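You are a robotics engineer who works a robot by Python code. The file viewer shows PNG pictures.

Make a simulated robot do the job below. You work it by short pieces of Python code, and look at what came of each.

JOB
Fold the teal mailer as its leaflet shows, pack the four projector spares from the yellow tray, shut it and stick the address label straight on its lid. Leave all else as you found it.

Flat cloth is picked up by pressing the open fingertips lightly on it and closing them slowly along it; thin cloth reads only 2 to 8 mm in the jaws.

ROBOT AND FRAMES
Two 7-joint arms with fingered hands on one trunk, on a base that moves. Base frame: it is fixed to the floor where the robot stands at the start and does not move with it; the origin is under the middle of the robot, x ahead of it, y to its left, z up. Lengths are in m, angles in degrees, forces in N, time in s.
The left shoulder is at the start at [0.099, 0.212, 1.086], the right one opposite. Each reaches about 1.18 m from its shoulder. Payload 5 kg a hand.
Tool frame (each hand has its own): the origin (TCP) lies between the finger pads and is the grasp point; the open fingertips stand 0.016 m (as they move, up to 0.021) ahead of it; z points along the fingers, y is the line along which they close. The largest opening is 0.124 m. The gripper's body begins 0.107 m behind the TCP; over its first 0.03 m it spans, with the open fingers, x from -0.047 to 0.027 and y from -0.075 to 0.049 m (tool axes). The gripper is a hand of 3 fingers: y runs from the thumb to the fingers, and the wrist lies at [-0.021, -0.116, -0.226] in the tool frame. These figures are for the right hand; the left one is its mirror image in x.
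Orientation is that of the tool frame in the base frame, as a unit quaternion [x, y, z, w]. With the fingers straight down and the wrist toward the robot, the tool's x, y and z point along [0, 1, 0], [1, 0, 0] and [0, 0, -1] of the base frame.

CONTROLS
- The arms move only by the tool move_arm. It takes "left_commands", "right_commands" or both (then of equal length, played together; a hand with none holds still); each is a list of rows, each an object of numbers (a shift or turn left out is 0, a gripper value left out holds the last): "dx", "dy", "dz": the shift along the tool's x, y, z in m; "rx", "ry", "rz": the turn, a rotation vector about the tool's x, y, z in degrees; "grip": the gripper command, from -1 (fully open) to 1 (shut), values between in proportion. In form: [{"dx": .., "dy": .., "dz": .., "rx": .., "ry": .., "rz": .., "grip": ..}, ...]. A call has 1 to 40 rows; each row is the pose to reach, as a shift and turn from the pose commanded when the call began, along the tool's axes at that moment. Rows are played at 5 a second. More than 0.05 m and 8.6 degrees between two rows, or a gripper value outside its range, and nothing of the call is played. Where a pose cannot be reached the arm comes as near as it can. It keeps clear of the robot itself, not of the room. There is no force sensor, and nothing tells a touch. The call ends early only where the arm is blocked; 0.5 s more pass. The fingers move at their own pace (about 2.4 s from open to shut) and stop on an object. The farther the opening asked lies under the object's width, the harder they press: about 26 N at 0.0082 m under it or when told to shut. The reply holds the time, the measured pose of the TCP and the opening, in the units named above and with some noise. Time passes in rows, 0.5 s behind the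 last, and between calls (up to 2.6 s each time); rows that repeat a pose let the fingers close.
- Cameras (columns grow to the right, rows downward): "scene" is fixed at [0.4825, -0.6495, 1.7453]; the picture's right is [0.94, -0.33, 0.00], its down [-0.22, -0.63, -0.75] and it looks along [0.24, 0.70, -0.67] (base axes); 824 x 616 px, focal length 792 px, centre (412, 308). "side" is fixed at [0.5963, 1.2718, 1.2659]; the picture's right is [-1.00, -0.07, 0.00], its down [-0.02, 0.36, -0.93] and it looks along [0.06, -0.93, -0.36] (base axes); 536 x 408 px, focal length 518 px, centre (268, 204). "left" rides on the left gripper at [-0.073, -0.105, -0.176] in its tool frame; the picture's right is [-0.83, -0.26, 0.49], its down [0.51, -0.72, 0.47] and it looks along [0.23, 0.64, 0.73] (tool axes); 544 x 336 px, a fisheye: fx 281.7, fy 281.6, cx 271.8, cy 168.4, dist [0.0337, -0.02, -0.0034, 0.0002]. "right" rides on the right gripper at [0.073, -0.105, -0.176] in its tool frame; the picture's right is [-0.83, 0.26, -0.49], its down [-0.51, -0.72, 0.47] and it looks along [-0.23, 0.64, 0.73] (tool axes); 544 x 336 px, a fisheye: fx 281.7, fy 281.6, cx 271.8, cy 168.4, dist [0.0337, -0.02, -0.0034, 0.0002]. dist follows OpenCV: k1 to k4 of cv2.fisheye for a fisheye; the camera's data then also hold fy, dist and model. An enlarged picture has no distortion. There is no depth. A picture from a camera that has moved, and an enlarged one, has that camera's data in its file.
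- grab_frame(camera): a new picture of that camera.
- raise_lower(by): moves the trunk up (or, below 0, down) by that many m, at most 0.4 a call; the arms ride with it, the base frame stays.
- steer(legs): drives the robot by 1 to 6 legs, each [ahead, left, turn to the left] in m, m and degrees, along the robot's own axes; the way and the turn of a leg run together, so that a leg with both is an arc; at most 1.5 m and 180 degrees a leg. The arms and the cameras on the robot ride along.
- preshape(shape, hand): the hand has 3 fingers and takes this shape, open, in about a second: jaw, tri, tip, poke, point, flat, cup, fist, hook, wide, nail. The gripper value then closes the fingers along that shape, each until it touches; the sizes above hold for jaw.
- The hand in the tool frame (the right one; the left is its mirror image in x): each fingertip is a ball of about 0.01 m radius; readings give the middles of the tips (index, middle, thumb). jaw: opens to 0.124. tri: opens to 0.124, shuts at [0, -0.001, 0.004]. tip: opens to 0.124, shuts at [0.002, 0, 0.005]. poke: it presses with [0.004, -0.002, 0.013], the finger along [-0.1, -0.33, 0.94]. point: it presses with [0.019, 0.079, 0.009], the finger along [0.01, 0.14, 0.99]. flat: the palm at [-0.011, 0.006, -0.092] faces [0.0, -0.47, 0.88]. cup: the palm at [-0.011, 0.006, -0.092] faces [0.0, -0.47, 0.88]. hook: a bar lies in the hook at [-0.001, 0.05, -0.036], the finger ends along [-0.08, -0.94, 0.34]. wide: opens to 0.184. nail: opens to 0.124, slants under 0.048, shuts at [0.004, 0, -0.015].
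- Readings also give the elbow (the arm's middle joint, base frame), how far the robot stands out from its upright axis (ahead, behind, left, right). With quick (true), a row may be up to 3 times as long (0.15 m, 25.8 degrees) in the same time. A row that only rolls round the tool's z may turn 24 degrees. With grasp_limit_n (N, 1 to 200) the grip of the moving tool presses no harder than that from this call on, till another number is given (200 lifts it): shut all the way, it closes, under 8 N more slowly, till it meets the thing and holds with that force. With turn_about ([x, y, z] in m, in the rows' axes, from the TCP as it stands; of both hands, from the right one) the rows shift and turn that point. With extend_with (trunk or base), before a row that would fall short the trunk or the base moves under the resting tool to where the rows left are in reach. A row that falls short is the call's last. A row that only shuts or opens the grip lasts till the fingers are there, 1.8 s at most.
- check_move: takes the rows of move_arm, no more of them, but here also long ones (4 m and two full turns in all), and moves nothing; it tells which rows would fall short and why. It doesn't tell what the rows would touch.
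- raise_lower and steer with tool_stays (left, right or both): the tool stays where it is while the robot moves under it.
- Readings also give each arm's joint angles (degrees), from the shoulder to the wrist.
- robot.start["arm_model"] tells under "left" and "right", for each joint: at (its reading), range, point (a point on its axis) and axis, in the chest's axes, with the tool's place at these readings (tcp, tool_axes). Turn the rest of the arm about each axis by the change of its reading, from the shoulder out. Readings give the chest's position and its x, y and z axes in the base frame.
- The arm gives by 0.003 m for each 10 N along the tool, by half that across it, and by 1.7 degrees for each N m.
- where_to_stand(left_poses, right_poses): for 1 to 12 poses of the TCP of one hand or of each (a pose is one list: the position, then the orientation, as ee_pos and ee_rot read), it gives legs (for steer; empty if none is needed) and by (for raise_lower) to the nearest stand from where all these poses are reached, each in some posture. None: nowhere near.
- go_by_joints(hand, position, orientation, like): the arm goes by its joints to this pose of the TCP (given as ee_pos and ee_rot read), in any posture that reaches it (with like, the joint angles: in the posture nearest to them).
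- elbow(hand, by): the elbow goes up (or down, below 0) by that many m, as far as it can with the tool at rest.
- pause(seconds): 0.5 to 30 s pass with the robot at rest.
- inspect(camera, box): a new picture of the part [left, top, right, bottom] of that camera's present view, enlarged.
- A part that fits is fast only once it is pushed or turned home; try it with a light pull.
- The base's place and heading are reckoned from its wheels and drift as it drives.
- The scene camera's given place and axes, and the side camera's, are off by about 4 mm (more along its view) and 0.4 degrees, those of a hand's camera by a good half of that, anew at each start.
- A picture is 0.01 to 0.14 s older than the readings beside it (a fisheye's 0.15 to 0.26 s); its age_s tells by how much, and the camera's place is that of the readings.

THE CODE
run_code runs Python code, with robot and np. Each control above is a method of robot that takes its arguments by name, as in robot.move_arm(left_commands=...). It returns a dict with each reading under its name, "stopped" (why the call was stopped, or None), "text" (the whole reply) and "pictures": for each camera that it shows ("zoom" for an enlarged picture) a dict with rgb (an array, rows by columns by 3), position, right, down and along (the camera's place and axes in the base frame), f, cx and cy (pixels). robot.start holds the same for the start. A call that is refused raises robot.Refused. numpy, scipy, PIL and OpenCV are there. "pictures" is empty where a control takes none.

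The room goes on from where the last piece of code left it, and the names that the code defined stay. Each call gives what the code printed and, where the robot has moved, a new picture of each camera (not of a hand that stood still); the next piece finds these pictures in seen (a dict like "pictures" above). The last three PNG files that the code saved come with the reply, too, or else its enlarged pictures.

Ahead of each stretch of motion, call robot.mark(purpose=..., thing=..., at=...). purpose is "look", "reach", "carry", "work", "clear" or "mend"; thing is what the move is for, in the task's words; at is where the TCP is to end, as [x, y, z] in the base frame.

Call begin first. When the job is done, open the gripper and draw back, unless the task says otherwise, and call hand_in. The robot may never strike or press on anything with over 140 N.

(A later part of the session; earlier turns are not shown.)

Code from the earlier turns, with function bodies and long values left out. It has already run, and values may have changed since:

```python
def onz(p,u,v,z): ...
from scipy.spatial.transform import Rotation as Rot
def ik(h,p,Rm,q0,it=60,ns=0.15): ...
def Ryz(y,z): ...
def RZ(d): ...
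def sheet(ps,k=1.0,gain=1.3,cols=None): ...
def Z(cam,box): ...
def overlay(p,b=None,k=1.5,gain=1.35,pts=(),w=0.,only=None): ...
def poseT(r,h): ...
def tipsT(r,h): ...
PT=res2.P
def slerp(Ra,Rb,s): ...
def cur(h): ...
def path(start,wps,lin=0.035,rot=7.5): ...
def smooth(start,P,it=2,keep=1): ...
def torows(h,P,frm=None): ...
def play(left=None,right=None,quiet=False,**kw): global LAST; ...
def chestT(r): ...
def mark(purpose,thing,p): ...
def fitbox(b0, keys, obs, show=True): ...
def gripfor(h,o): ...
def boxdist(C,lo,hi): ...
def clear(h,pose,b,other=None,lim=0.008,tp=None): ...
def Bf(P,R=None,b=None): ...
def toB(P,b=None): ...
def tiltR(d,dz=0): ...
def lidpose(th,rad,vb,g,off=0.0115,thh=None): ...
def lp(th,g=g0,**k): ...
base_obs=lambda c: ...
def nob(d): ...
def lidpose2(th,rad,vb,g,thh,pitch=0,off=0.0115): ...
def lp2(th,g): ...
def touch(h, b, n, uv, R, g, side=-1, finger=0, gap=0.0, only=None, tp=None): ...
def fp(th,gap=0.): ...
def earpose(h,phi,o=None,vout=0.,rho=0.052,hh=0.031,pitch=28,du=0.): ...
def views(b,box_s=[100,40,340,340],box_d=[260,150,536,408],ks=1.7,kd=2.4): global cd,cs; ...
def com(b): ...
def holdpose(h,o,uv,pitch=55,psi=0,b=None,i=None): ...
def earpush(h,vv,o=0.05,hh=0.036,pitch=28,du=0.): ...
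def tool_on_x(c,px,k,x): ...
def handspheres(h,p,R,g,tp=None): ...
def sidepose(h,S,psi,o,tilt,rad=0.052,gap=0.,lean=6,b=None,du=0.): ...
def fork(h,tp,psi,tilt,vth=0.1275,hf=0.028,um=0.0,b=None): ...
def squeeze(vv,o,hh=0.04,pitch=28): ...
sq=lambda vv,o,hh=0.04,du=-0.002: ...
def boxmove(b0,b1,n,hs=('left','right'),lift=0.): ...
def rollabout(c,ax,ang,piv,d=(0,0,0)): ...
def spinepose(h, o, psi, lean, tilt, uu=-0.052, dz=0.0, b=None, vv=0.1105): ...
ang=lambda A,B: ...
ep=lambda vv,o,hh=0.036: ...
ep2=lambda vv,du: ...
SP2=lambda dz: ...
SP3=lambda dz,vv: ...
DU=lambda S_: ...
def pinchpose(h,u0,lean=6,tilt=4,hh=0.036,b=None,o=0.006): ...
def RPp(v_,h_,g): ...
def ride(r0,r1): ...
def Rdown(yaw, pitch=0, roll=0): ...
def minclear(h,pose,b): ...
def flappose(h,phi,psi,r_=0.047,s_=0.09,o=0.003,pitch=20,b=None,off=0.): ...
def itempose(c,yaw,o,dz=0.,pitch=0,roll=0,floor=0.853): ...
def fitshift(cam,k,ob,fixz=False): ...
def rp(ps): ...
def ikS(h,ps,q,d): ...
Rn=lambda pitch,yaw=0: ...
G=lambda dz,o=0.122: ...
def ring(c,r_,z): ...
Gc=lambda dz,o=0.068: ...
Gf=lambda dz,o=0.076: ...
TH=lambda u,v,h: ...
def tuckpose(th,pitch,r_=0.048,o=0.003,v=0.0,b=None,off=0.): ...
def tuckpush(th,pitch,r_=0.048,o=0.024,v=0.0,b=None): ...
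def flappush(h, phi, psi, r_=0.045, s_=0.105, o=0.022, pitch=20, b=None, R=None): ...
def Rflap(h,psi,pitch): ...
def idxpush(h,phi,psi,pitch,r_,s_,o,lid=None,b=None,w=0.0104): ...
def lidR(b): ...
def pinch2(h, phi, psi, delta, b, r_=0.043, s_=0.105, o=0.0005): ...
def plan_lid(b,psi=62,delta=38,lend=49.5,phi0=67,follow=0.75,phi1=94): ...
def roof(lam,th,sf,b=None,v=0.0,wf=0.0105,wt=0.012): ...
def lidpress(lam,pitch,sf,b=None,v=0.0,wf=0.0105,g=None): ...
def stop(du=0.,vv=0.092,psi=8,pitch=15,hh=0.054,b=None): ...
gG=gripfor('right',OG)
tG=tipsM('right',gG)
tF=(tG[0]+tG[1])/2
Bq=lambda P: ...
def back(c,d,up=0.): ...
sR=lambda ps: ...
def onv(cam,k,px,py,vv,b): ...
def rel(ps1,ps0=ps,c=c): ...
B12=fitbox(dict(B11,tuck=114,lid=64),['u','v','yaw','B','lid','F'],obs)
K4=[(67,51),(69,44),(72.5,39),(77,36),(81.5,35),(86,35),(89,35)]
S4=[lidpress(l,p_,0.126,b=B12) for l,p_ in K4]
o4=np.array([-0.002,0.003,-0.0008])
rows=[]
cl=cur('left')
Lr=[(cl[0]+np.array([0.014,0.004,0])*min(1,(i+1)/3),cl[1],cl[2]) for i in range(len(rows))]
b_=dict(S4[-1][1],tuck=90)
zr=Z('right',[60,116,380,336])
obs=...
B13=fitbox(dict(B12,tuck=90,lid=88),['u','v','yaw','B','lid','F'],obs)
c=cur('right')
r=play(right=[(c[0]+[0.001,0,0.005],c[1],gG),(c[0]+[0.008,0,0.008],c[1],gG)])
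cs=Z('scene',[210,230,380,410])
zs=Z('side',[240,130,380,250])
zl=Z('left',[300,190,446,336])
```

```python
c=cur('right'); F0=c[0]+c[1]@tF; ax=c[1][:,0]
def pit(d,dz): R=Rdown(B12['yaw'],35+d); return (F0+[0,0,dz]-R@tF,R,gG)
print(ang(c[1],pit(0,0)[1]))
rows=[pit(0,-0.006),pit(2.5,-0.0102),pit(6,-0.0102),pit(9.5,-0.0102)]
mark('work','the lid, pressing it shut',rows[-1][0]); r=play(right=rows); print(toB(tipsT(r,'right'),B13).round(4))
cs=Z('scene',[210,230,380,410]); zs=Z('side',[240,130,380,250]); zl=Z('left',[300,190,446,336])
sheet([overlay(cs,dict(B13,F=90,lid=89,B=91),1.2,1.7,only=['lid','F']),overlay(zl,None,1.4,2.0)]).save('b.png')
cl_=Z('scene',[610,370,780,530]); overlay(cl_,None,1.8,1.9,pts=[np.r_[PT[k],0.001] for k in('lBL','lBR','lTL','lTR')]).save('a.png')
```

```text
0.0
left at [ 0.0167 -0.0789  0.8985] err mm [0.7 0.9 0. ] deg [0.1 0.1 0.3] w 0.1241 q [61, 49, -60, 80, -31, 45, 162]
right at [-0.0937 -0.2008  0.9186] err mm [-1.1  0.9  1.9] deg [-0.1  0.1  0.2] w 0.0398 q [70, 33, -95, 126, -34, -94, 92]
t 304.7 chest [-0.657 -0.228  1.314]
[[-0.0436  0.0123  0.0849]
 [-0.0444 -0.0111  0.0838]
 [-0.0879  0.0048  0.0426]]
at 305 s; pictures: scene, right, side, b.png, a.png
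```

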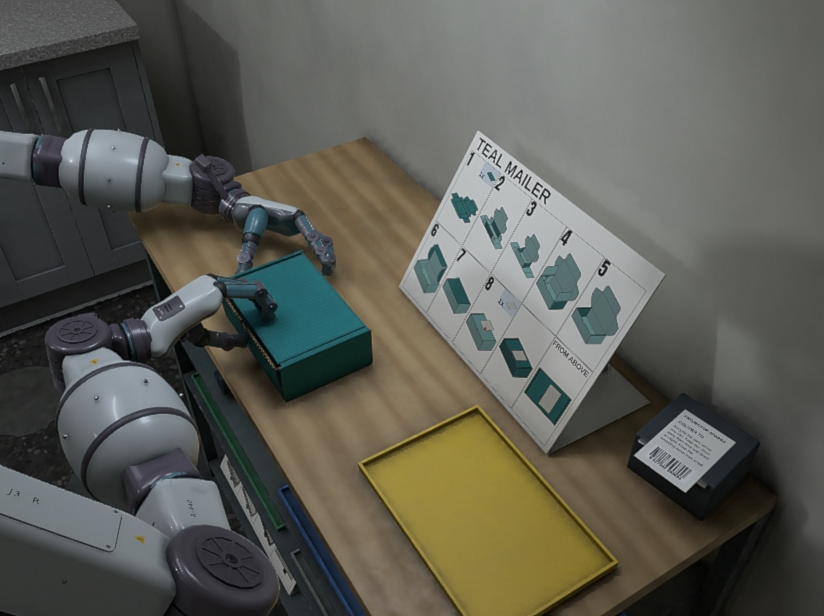

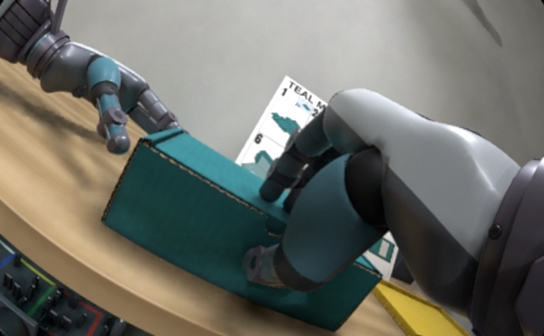

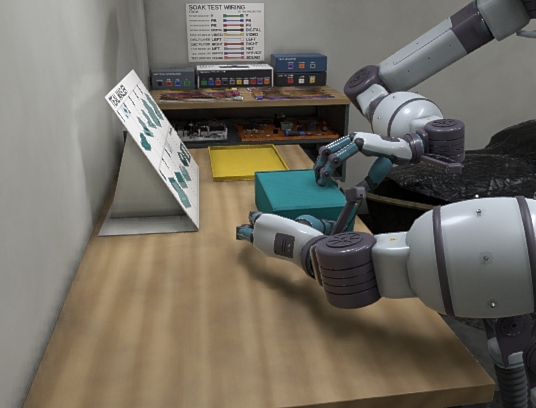

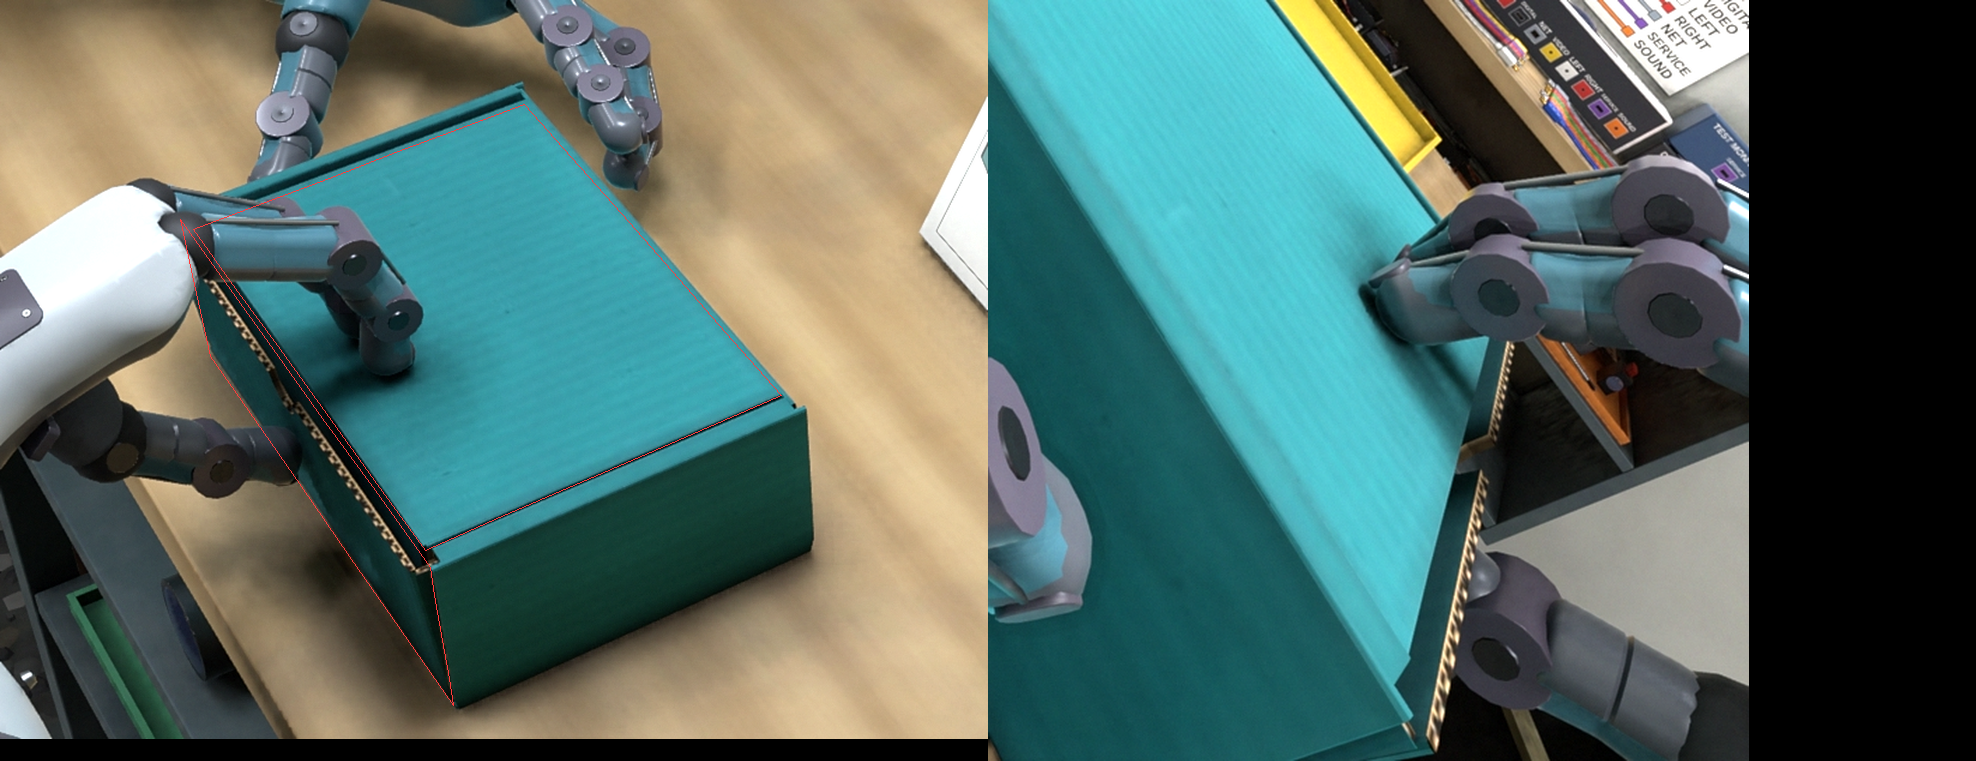

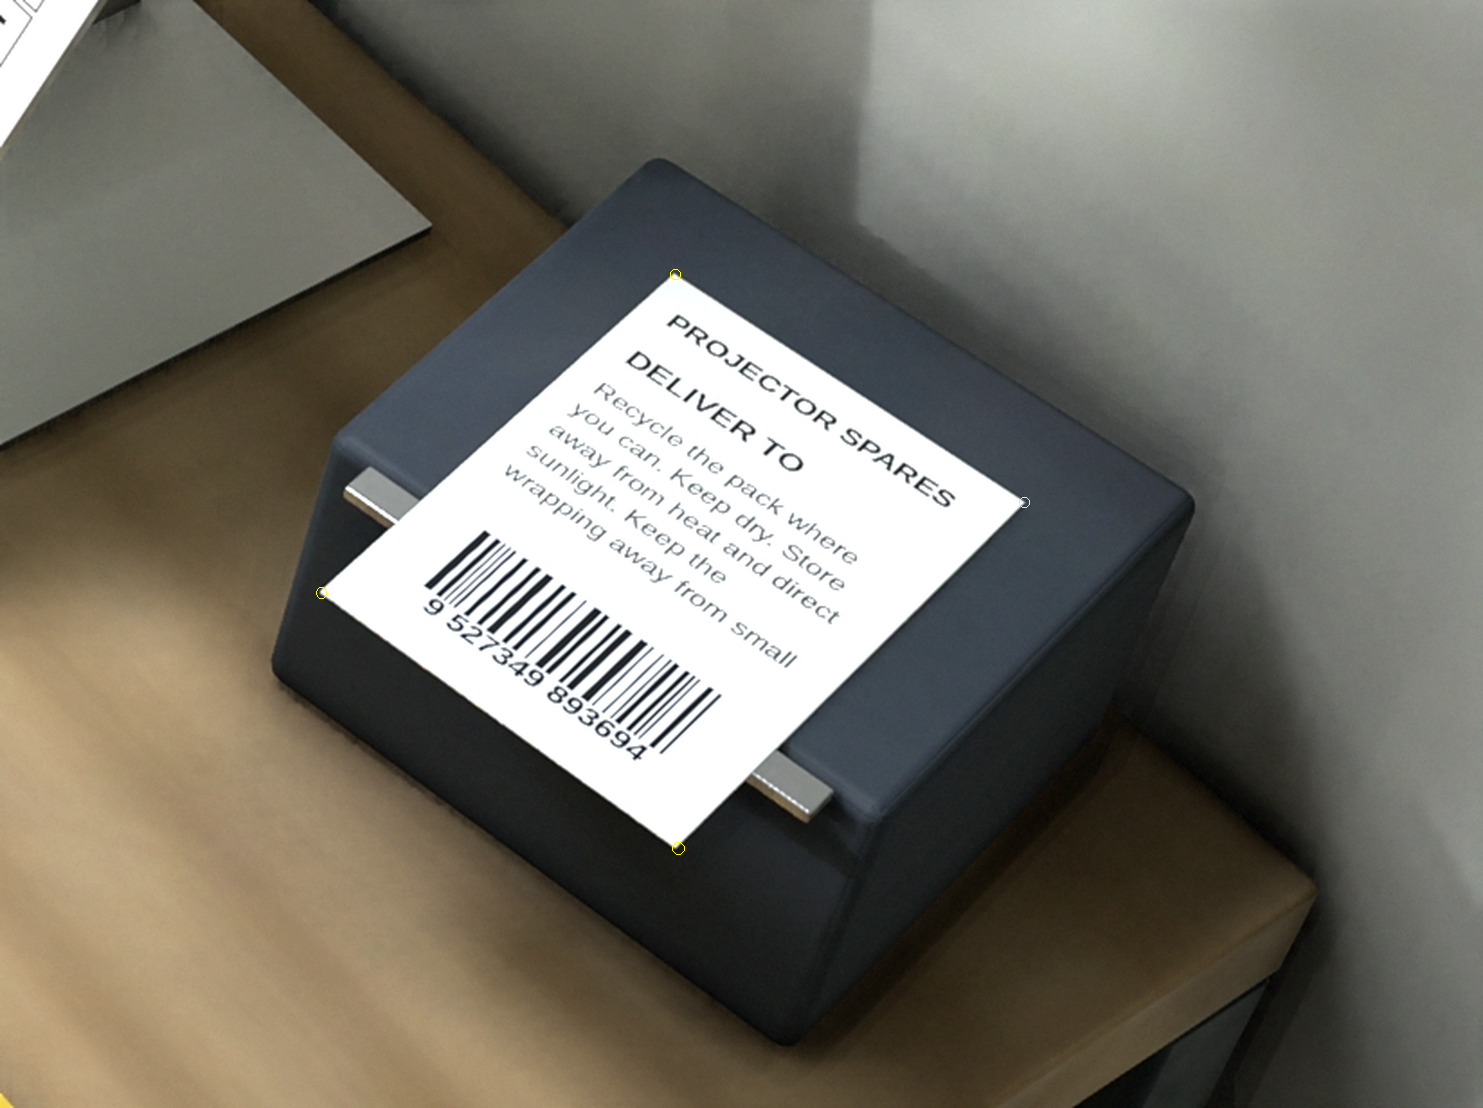

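```python
B14=dict(B13,u=B13['u']+0.0015,lid=88.4); c=cur('right'); Rt=Rdown(B14['yaw'],42)
TP=lambda u,v,h:(Bf([u,v,h],b=B14)-Rt@tG[2],Rt,gG)
rows=[(c[0]+[-0.006,0.002,0.008],slerp(c[1],Rt,0.5),gG),TP(-0.100,0.03,0.060),TP(-0.101,0.062,0.061),TP(-0.099,0.083,0.061),TP(-0.094,0.087,0.061),TP(-0.090,0.087,0.061),TP(-0.0868,0.087,0.061)]
S1=stop(du=-0.0015,psi=-18,vv=0.092,b=B14); cl=cur('left')
Lr=[(cl[0]+(S1[0]-cl[0])*k,slerp(cl[1],S1[1],k),cl[2]) for k in(0.2,0.45,0.7,0.9,1,1,1)]
print((S1[0]-cl[0]).round(4),[clear('right',a,B14,lim=0.005,other=b_) for a,b_ in zip(rows,Lr)],clear('left',S1,B14,lim=0.005))
ck=robot.check_move(right_commands=torows('right',rows),left_commands=torows('left',Lr))['text']; assert 'every row' in ck
mark('work','front wall of the teal mailer, squaring it',rows[-1][0]); r=play(left=Lr,right=rows); print(toB(tipsT(r,'right'),B14).round(4),toB(tipsT(r,'left'),B14).round(4))
cs=Z('scene',[210,230,380,410]); zs=Z('side',[240,130,380,250]); zl=Z('left',[300,190,446,336])
sheet([overlay(cs,dict(B14,F=89),1.2,1.7,only=['lid','F']),overlay(zl,None,1.4,2.0)]).save('b.png')
```

```text
[-0.0215 -0.0038  0.    ] [{'thumbtip-F': 4}, {}, {}, {}, {'thumbtip-F': 2}, {'thumbtip-F': -2, 'thumbnail-F': 5, 'thumbtip-tuck': 5}, {'thumbtip-F': -5, 'thumbnail-F': 1, 'thumbtip-tuck': 1}] {'indextip-B': 1, 'middletip-B': 2, 'index-Sl': 4}
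left at [-0.0046 -0.0833  0.8986] err mm [0.9 0.2 0.1] deg [0.2 0.2 0.2] w 0.1236 q [58, 52, -59, 87, -30, 38, 162]
right at [-0.0927 -0.1183  0.9352] err mm [-1.4 -0.1 -0.2] deg [-0.1  0.3  0.1] w 0.0414 q [72, 22, -93, 122, -29, -98, 88]
t 307.3 chest [-0.656 -0.227  1.313]
[[-0.0416  0.0949  0.1003]
 [-0.0423  0.0715  0.0992]
 [-0.0894  0.0869  0.0602]] [[ 0.086   0.0931  0.0544]
 [ 0.0885  0.0979  0.0302]
 [-0.0478  0.1392  0.0477]]
at 307 s; pictures: scene, right, left, side, b.png
```

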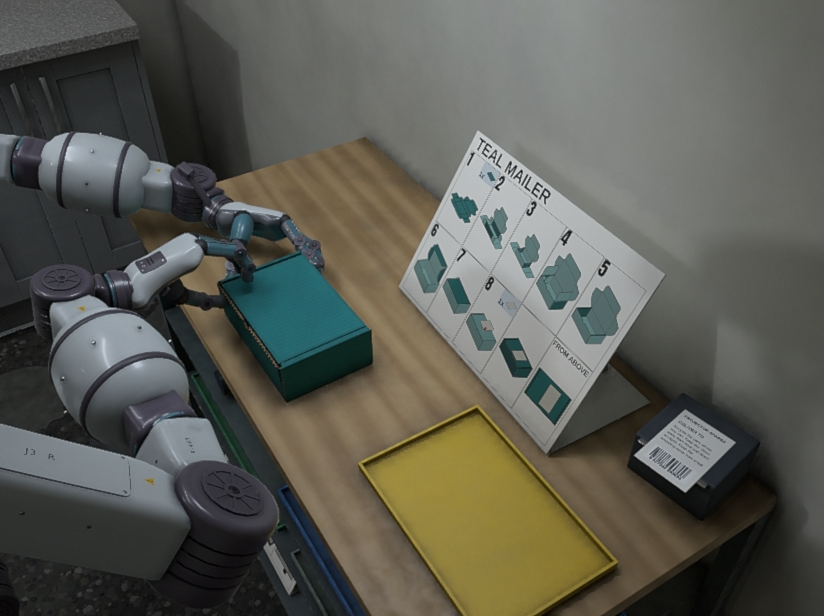

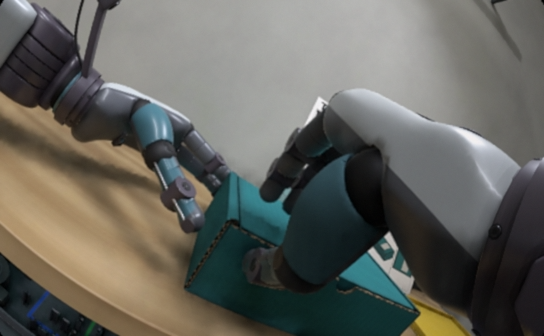

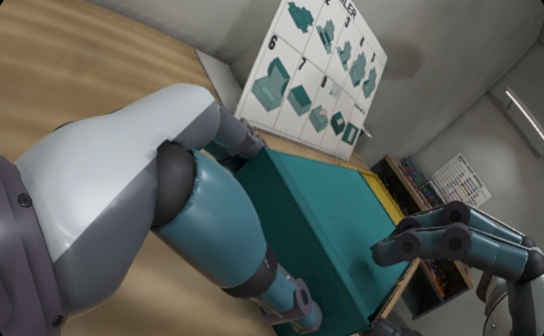

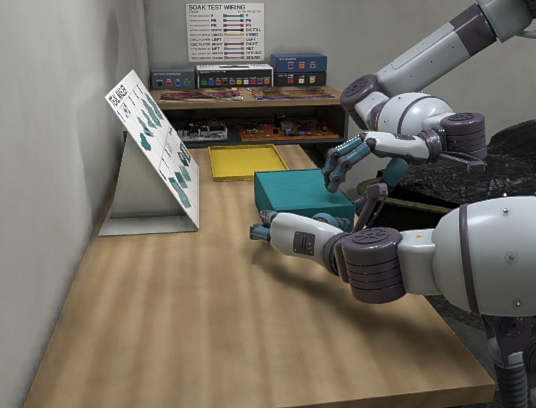

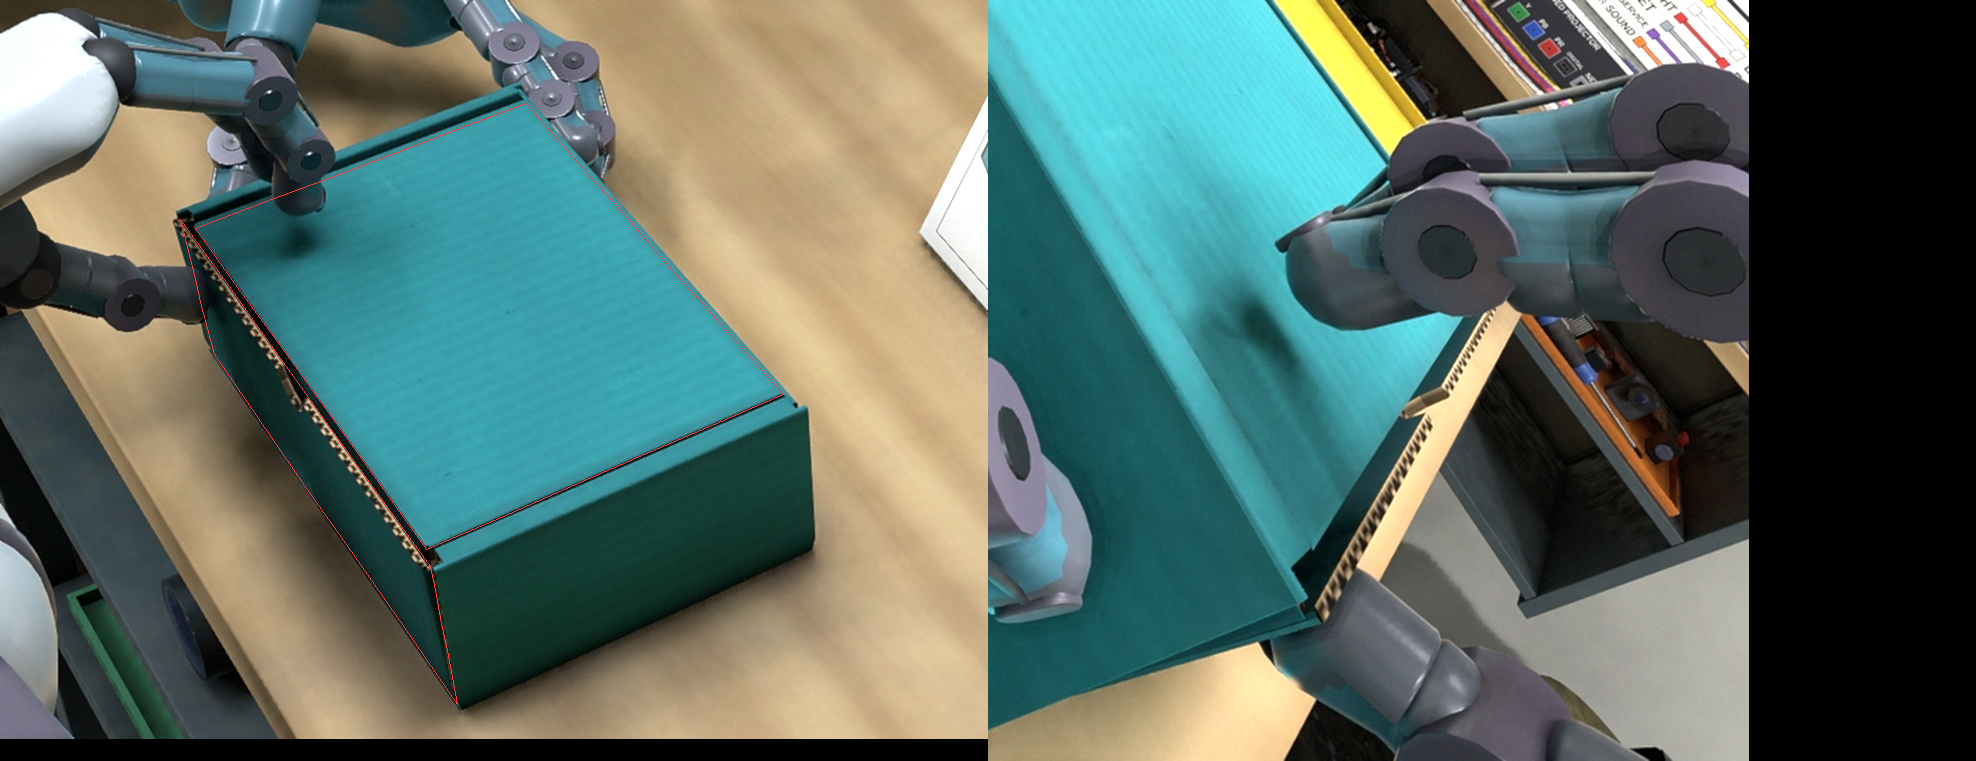

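```python
c=cur('right'); cl=cur('left')
r=play(right=[(c[0]+[0.002,0,0],c[1],gG),(c[0]+[0.004,0,0],c[1],gG)],left=[(cl[0]+[-0.001,0,0],cl[1],cl[2])]*2); print(toB(tipsT(r,'right'),B14).round(4),toB(tipsT(r,'left'),B14).round(4))
cs=Z('scene',[210,230,380,410]); zl=Z('left',[300,190,446,336])
sheet([overlay(cs,dict(B14,F=89),1.2,1.7,only=['lid']),overlay(zl,None,1.4,2.0)]).save('b.png')
z8=Z('scene',[455,285,595,440]); overlay(z8,None,1.9,1.5).save('a.png')
```

```text
left at [-0.0059 -0.0838  0.8993] err mm [ 0.7 -0.2  0.8] deg [0.2 0.2 0.2] w 0.1254 q [58, 52, -59, 87, -30, 38, 163]
right at [-0.0864 -0.1185  0.9364] err mm [ 0.9 -0.3  1. ] deg [-0.1  0.4  0. ] w 0.0406 q [72, 22, -92, 121, -28, -98, 87]
t 308.1 chest [-0.656 -0.227  1.313]
[[-0.0353  0.0945  0.1015]
 [-0.036   0.0711  0.1004]
 [-0.0828  0.0864  0.0614]] [[ 0.085   0.0918  0.0548]
 [ 0.0873  0.0975  0.0309]
 [-0.049   0.1388  0.0484]]
at 308 s; pictures: scene, right, side, b.png, a.png
```

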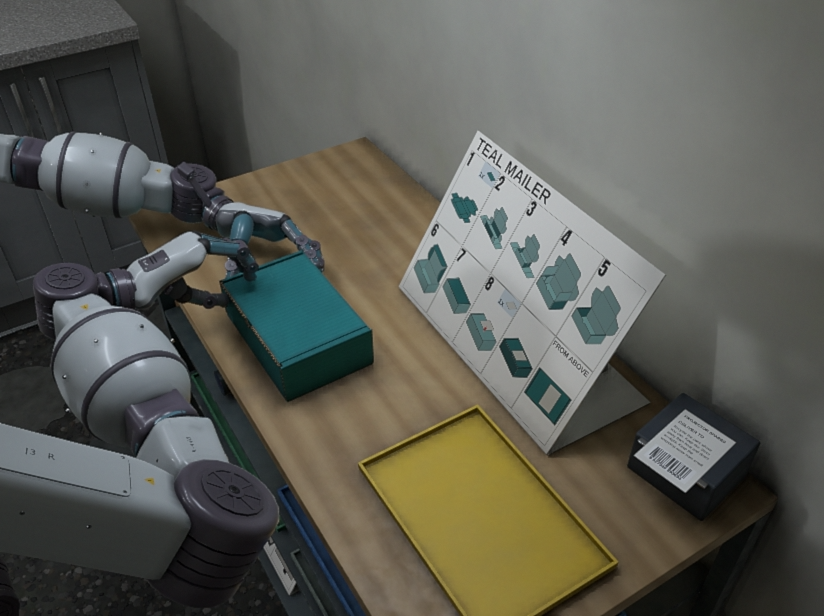

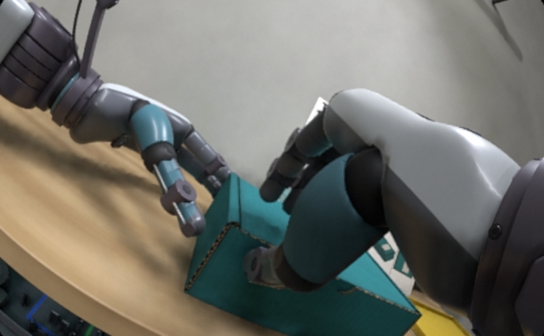

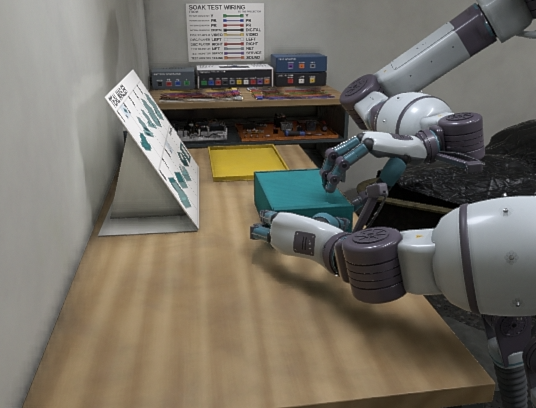

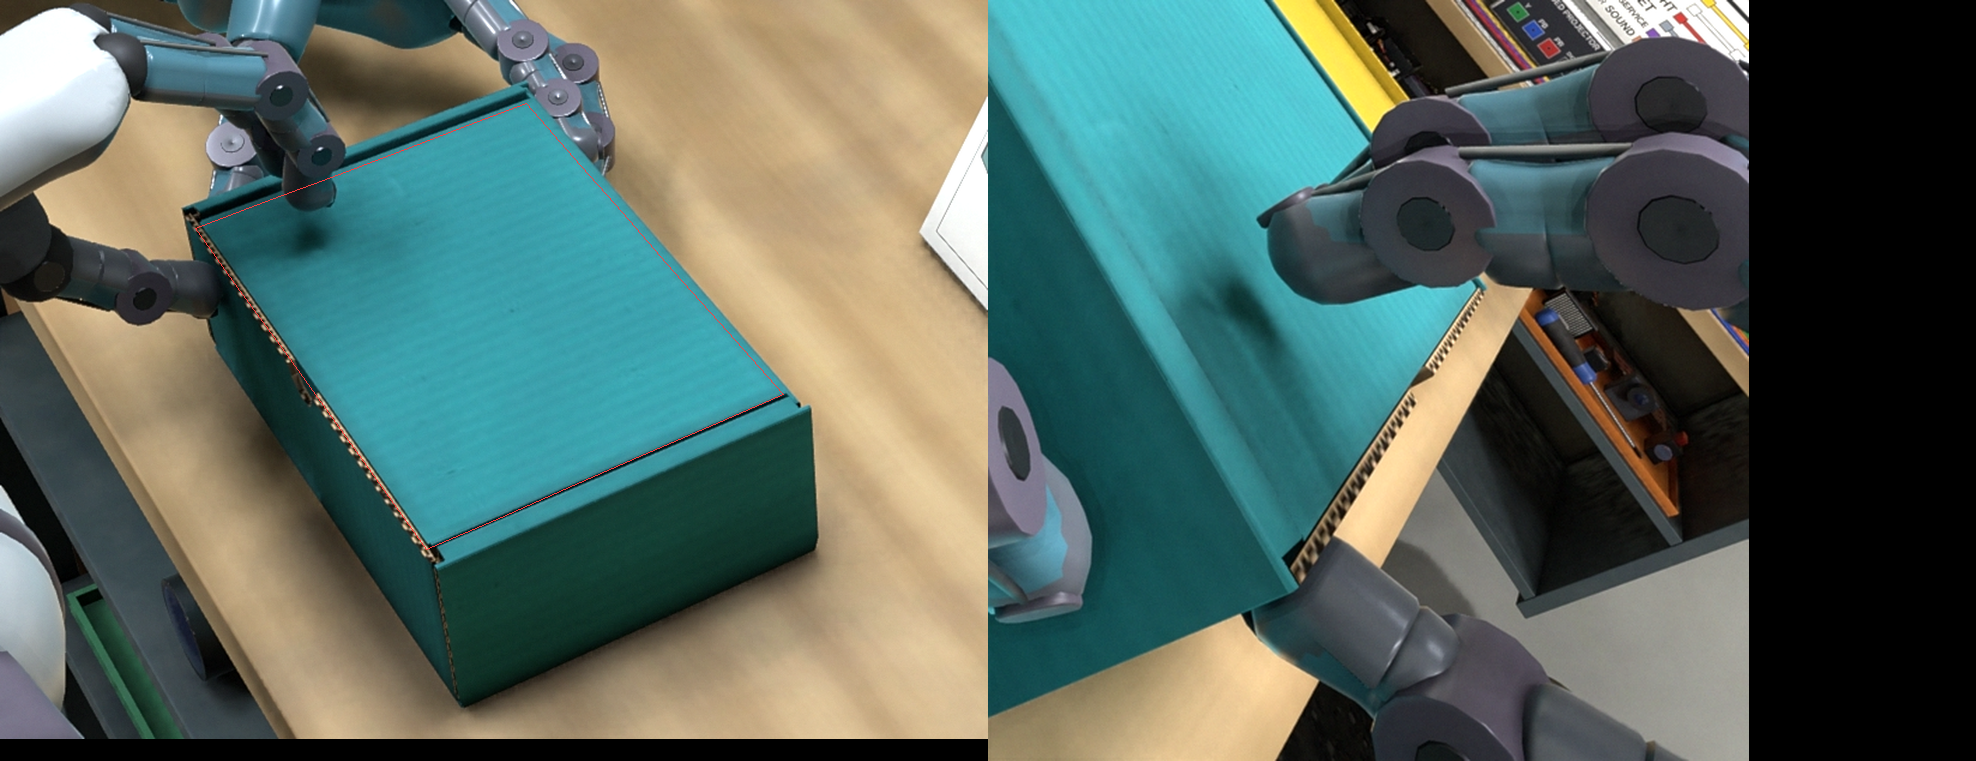

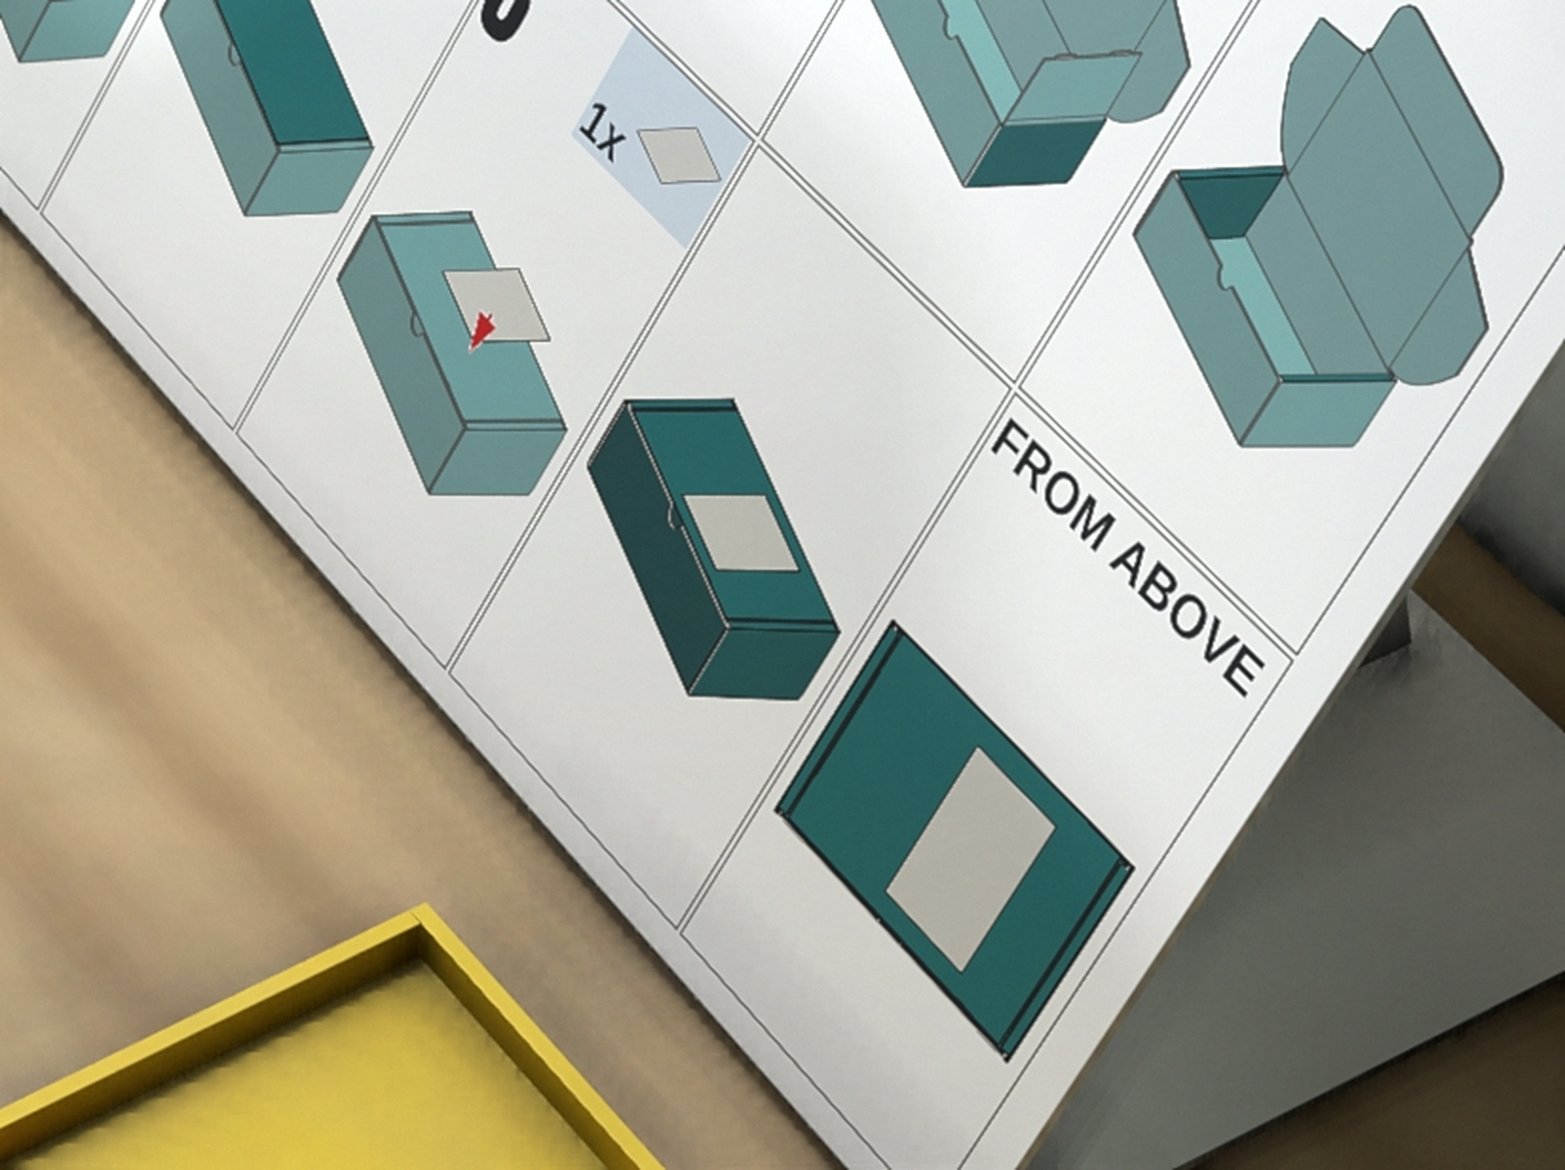

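```python
import cv2
Hh=cv2.getPerspectiveTransform(np.float32([(893,621),(1134,866),(1008,1061),(776,809)]),np.float32([(0.0757,0.117),(0.0757,-0.117),(-0.0757,-0.117),(-0.0757,0.117)]))
Lq=cv2.perspectiveTransform(np.float32([[(977,746),(1055,827),(962,973),(886,890)]]),Hh)[0]; print(Lq.round(4),Lq.mean(0))
LB=np.array([PT[k] for k in('lBL','lBR','lTR','lTL')]); LB[:,2]=0.9262; LC=LB.mean(0); ax=(LB[2]+LB[3]-LB[0]-LB[1])/2; LYAW=np.degrees(np.arctan2(ax[1],ax[0])); print(LC,np.linalg.norm(ax),LYAW)
toL=lambda P:(np.array(P)-(LB[0]+LB[1])/2)@RZ(LYAW)
f_=lambda x,y,z:toL(onz(cl_,(x+.5)/1.8,(y+.5)/1.8,z)).round(4).tolist()
print('bar front',f_(343,489,0.925),f_(810,815,0.925),'bar back',f_(370,467,0.925),f_(833,793,0.925),'body top',f_(338,437,0.925),f_(878,812,0.925),f_(1194,503,0.925),'body foot',f_(273,668,0.85),f_(790,1047,0.85))
def Rup(al,yaw): a=np.radians(al); return RZ(yaw)@Ryz([-np.sin(a),0,-np.cos(a)],[np.cos(a),0,-np.sin(a)])
def labpose(al,d=0.0105,o=0.03,back=0.,dz=0.,lat=0.):
    R=Rup(al,LYAW); P=(LB[0]+LB[1])/2+RZ(LYAW)@[d-back,lat,dz]; return (P-R@[-0.002,0,0.004],R,gripfor('right',o))
for al in(5,10,15):
    C,Rr,N=handspheres('right',*labpose(al,o=0.026)); z=C[:,2]-Rr; i=z.argmin(); L=toL(C); j=np.array([n.startswith(('index','middle')) for n in N]); print(al,N[i],z[i].round(4),C[i].round(3),'over tray',z[C[:,0]<0.16].min().round(4),'front',(L[j,0]+Rr[j]).max().round(4))
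c=cur('right'); G0=labpose(10,o=0.028,back=0.04,dz=0.007); Rm=Ryz([0,1,0],[np.cos(np.radians(35)),0,-np.sin(np.radians(35))]); print(ang(c[1],Rm),ang(Rm,G0[1]),ang(c[1],G0[1]))
g28=gripfor('right',0.028)
WR=[(c[0]+[-0.014,-0.004,0.012],c[1],gG,0.012),(c[0]+[-0.005,-0.07,0.07],slerp(c[1],Rm,0.15),g28,0.04),(np.array([0.0,-0.42,1.05]),Rm,g28,0.045),(np.array([0.115,-0.72,0.985]),slerp(Rm,G0[1],0.85),g28,0.045),(G0[0]+RZ(LYAW)@[-0.035,0,0.014],G0[1],g28,0.035),G0+(0.02,)]
PR=smooth(c,path(c,WR,rot=8.2),it=1); print(len(PR),[(i,x) for i,x in enumerate([clear('right',ps,dict(B14,F=89.5),lim=0.012) for ps in PR]) if x])
print(robot.check_move(right_commands=torows('right',PR+[labpose(10)]))['text'])
cc,Rcc=chestT(r); q=np.radians(r['right_joint angles'])
put=(Bf([-0.045,-0.019,0.11],b=B14),Rup(18,1),1.0)
for ps in (PR+[labpose(10)]+path(labpose(10),[(np.array([0.03,-0.72,0.99]),Rup(15,8),1.0),put]))[::3]:
    q,e,mg,J=ik('right',Rcc.T@(ps[0]-cc),Rcc.T@ps[1],q,it=30,ns=0.04); print(round(e*1000),round(mg),np.degrees(q).round().astype(int).tolist(),(J[3]@Rcc.T+cc).round(2),(ps[0]+ps[1]@[-0.021,-0.116,-0.226]).round(2))
```

```text
[[ 0.0568  0.0177]
 [ 0.0563 -0.0582]
 [-0.0579 -0.0584]
 [-0.0574  0.0177]] [-0.00057503 -0.02029841]
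[ 0.28791197 -0.73110681  0.9262    ] 0.11472990812165562 10.690090078455082
bar front [0.0241, 0.0503, -0.0012] [0.0244, -0.0497, -0.0012] bar back [0.0322, 0.05, -0.0012] [0.0315, -0.0499, -0.0012] body top [0.0338, 0.0584, -0.0012] [0.0339, -0.0576, -0.0012] [0.1385, -0.0595, -0.0012] body foot [0.0362, 0.0595, -0.0762] [0.0358, -0.0586, -0.0762]
5 middle 0.8684 [ 0.19  -0.735  0.88 ] over tray 0.8757 front 0.0227
10 middle 0.873 [ 0.186 -0.736  0.884] over tray 0.883 front 0.0203
15 middle 0.8779 [ 0.182 -0.737  0.889] over tray 0.8905 front 0.0178
89.95349714040337 97.07394388285695 175.39885088097205
31 [(0, {'thumbtip-F': 3, 'thumbnail-F': 8, 'thumbtip-lid': 5, 'thumbtip-tuck': 5, 'thumbnail-tuck': 10}), (1, {'thumbtip-F': 7, 'thumbtip-lid': 9, 'thumbtip-tuck': 9})]
right hand would fall short: row 29, 30, 31, 32 (row 29: joint 3, 5 at its end (1 is at the shoulder); short by 0.006 m and 119.0 degrees; another posture of the arm reaches the last pose; with extend_with the robot looks for a place from which the rows are in reach)
right fingertips at the last pose, as now bent (base frame): [[0.983, -0.18, 0.896], [0.974, -0.158, 0.897], [0.989, -0.169, 0.958]]
0 19 [66, 22, -87, 122, -32, -96, 82] [-0.31 -0.59  0.99] [-0.33 -0.15  1.03]
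0 14 [67, 30, -83, 130, -29, -91, 72] [-0.32 -0.64  1.01] [-0.33 -0.21  1.08]
0 9 [74, 44, -83, 135, -19, -74, 60] [-0.34 -0.74  1.09] [-0.3  -0.3   1.11]
0 10 [83, 57, -86, 134, -8, -51, 43] [-0.38 -0.82  1.18] [-0.26 -0.4   1.14]
0 14 [97, 67, -95, 130, 13, -29, 14] [-0.42 -0.86  1.25] [-0.21 -0.49  1.17]
0 22 [121, 69, -118, 122, 49, -16, -35] [-0.44 -0.87  1.33] [-0.16 -0.56  1.2 ]
0 21 [129, 70, -126, 115, 77, -18, -84] [-0.45 -0.88  1.35] [-0.13 -0.62  1.19]
0 30 [120, 73, -117, 108, 83, -26, -117] [-0.47 -0.88  1.32] [-0.11 -0.67  1.18]
0 30 [112, 74, -110, 100, 81, -30, -142] [-0.47 -0.89  1.3 ] [-0.09 -0.73  1.16]
0 14 [106, 70, -107, 90, 77, -27, -158] [-0.45 -0.88  1.28] [-0.05 -0.76  1.12]
0 6 [102, 64, -105, 80, 79, -25, -166] [-0.4  -0.85  1.26] [-0.   -0.77  1.09]
0 13 [102, 66, -103, 86, 73, -28, -159] [-0.42 -0.86  1.26] [-0.02 -0.75  1.1 ]
0 23 [102, 76, -101, 102, 64, -36, -149] [-0.49 -0.89  1.28] [-0.1  -0.74  1.14]
0 30 [100, 81, -98, 114, 56, -43, -139] [-0.53 -0.9   1.28] [-0.17 -0.69  1.16]
0 21 [97, 75, -95, 123, 45, -52, -122] [-0.49 -0.89  1.26] [-0.18 -0.59  1.16]
0 16 [94, 65, -93, 128, 38, -64, -109] [-0.42 -0.86  1.24] [-0.2  -0.48  1.15]
0 14 [92, 53, -92, 130, 35, -76, -99] [-0.34 -0.8   1.2 ] [-0.22 -0.38  1.15]
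0 16 [91, 40, -93, 128, 34, -87, -90] [-0.27 -0.72  1.18] [-0.24 -0.28  1.14]
at 308 s; pictures: scene, side
```

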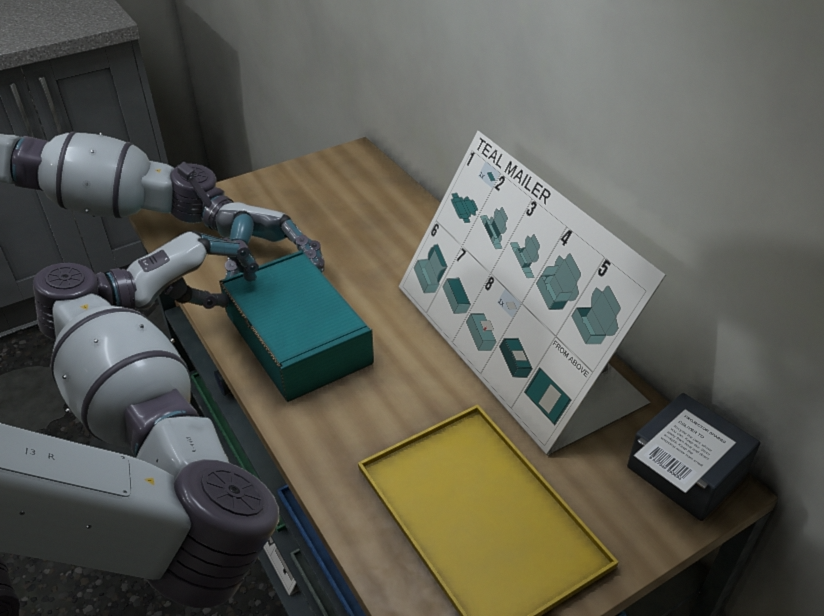

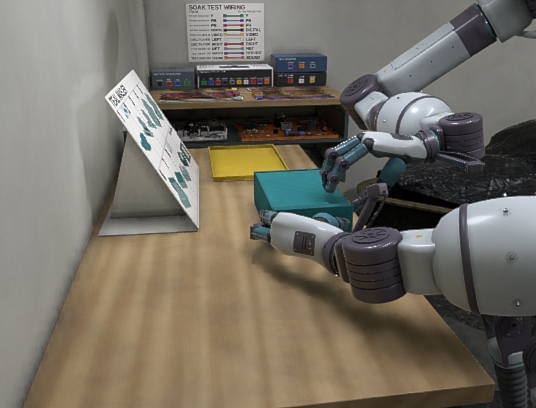

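```python
WO=np.array([-0.021,-0.116,-0.226]); la=-WO/np.linalg.norm(WO)
def rollpath(a,b,n,bump=(0,0,0),rollk=lambda s:s,sign=1):
    wa,wb=a[0]+a[1]@WO,b[0]+b[1]@WO; da,db=a[1]@la,b[1]@la; rv=np.cross(da,db); rv=rv/np.linalg.norm(rv)*np.arccos(da@db)
    Q=Rot.from_rotvec(rv).as_matrix(); tw=Rot.from_matrix((Q@a[1]).T@b[1]).as_rotvec()@la
    cands=[tw,tw-np.sign(tw)*2*np.pi]; 
    tw=[x for x in cands if (a[1]@Rot.from_rotvec(la*x/2).as_matrix())[1,1]*sign>0][0]
    out=[]
    for s in np.linspace(0,1,n+1)[1:]:
        R=Rot.from_rotvec(rv*s).as_matrix()@a[1]@Rot.from_rotvec(la*tw*rollk(s)).as_matrix(); w=wa+(wb-wa)*s+np.array(bump)*np.sin(np.pi*s); out.append((w-R@WO,R,b[2]))
    return out,np.degrees(tw)
c=cur('right'); A0=(c[0]+[-0.014,-0.004,0.014],c[1],gG); A1=(c[0]+[-0.012,-0.03,0.05],c[1],g28)
for al in(10,14):
  G0=labpose(al,o=0.028,back=0.04,dz=0.04*np.tan(np.radians(al))*0.6); Gp=(G0[0]+RZ(LYAW)@[-0.035,0,0.014],G0[1],g28)
  for bump in[(0,0,0.0),(0.02,0,0.03),(0.03,-0.0,-0.0)]:
    Pm,tw=rollpath(A1,Gp,24,bump); PR=[A0,A1]+Pm+path(Gp,[G0+(0.02,)])
    ck=robot.check_move(right_commands=torows('right',PR+[labpose(al)]))['text'].split('\n')[0][:150]
    q=np.radians(r['right_joint angles'])
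    for ps in PR: q,e,mg,J=ik('right',Rcc.T@(ps[0]-cc),Rcc.T@ps[1],q,it=10,ns=0.0)
    print(al,bump,round(tw),ck,np.degrees(q).round().astype(int).tolist(),min(p[0][2] for p in PR[3:20]).round(3))
for seed in([60,25,-30,80,30,-30,-110],[50,10,-5,80,10,-30,-95],[80,45,-65,80,55,-30,-135]):
    q,e,mg,J=ik('right',Rcc.T@(G0[0]-cc),Rcc.T@G0[1],np.radians(seed),it=30,ns=0.0); print(round(e*1000),round(mg),np.degrees(q).round().astype(int).tolist(),(J[3]@Rcc.T+cc).round(2))
```

```text
10 (0, 0, 0.0) -185 right hand would fall short: row 26, 27, 28, 29 (row 26: joint 3, 5 at its end (1 is at the shoulder); short by 0.009 m and 121.0 degrees; another pos [136, 49, -147, 84, 40, 1, -99] 0.954
10 (0.02, 0, 0.03) -185 right hand would fall short: row 26, 27, 28, 29 (row 26: joint 3, 5 at its end (1 is at the shoulder); short by 0.008 m and 121.0 degrees; another pos [136, 49, -147, 84, 45, 1, -104] 0.975
10 (0.03, -0.0, -0.0) -185 right hand would fall short: row 26, 27, 28, 29 (row 26: joint 3, 5 at its end (1 is at the shoulder); short by 0.008 m and 121.0 degrees; another pos [135, 49, -147, 83, 33, 1, -92] 0.954
14 (0, 0, 0.0) -185 right hand would fall short: row 26, 27, 28, 29 (row 26: joint 3, 5 at its end (1 is at the shoulder); short by 0.009 m and 126.0 degrees; another pos [125, 55, -142, 79, 101, -15, -170] 0.955
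14 (0.02, 0, 0.03) -185 right hand would fall short: row 26, 27, 28, 29 (row 26: joint 3, 5 at its end (1 is at the shoulder); short by 0.009 m and 126.0 degrees; another pos [125, 55, -142, 79, 101, -15, -170] 0.976
14 (0.03, -0.0, -0.0) -185 right hand would fall short: row 26, 27, 28, 29 (row 26: joint 3, 5 at its end (1 is at the shoulder); short by 0.008 m and 126.0 degrees; another pos [126, 54, -145, 79, 104, -13, -171] 0.955
10 0 [76, 62, -64, 79, 71, -43, -172] [-0.42 -0.84  1.17]
14 0 [72, 61, -59, 79, 70, -45, -172] [-0.42 -0.84  1.16]
0 0 [83, 63, -76, 79, 75, -39, -172] [-0.42 -0.85  1.2 ]
at 308 s; pictures: scene, side
```

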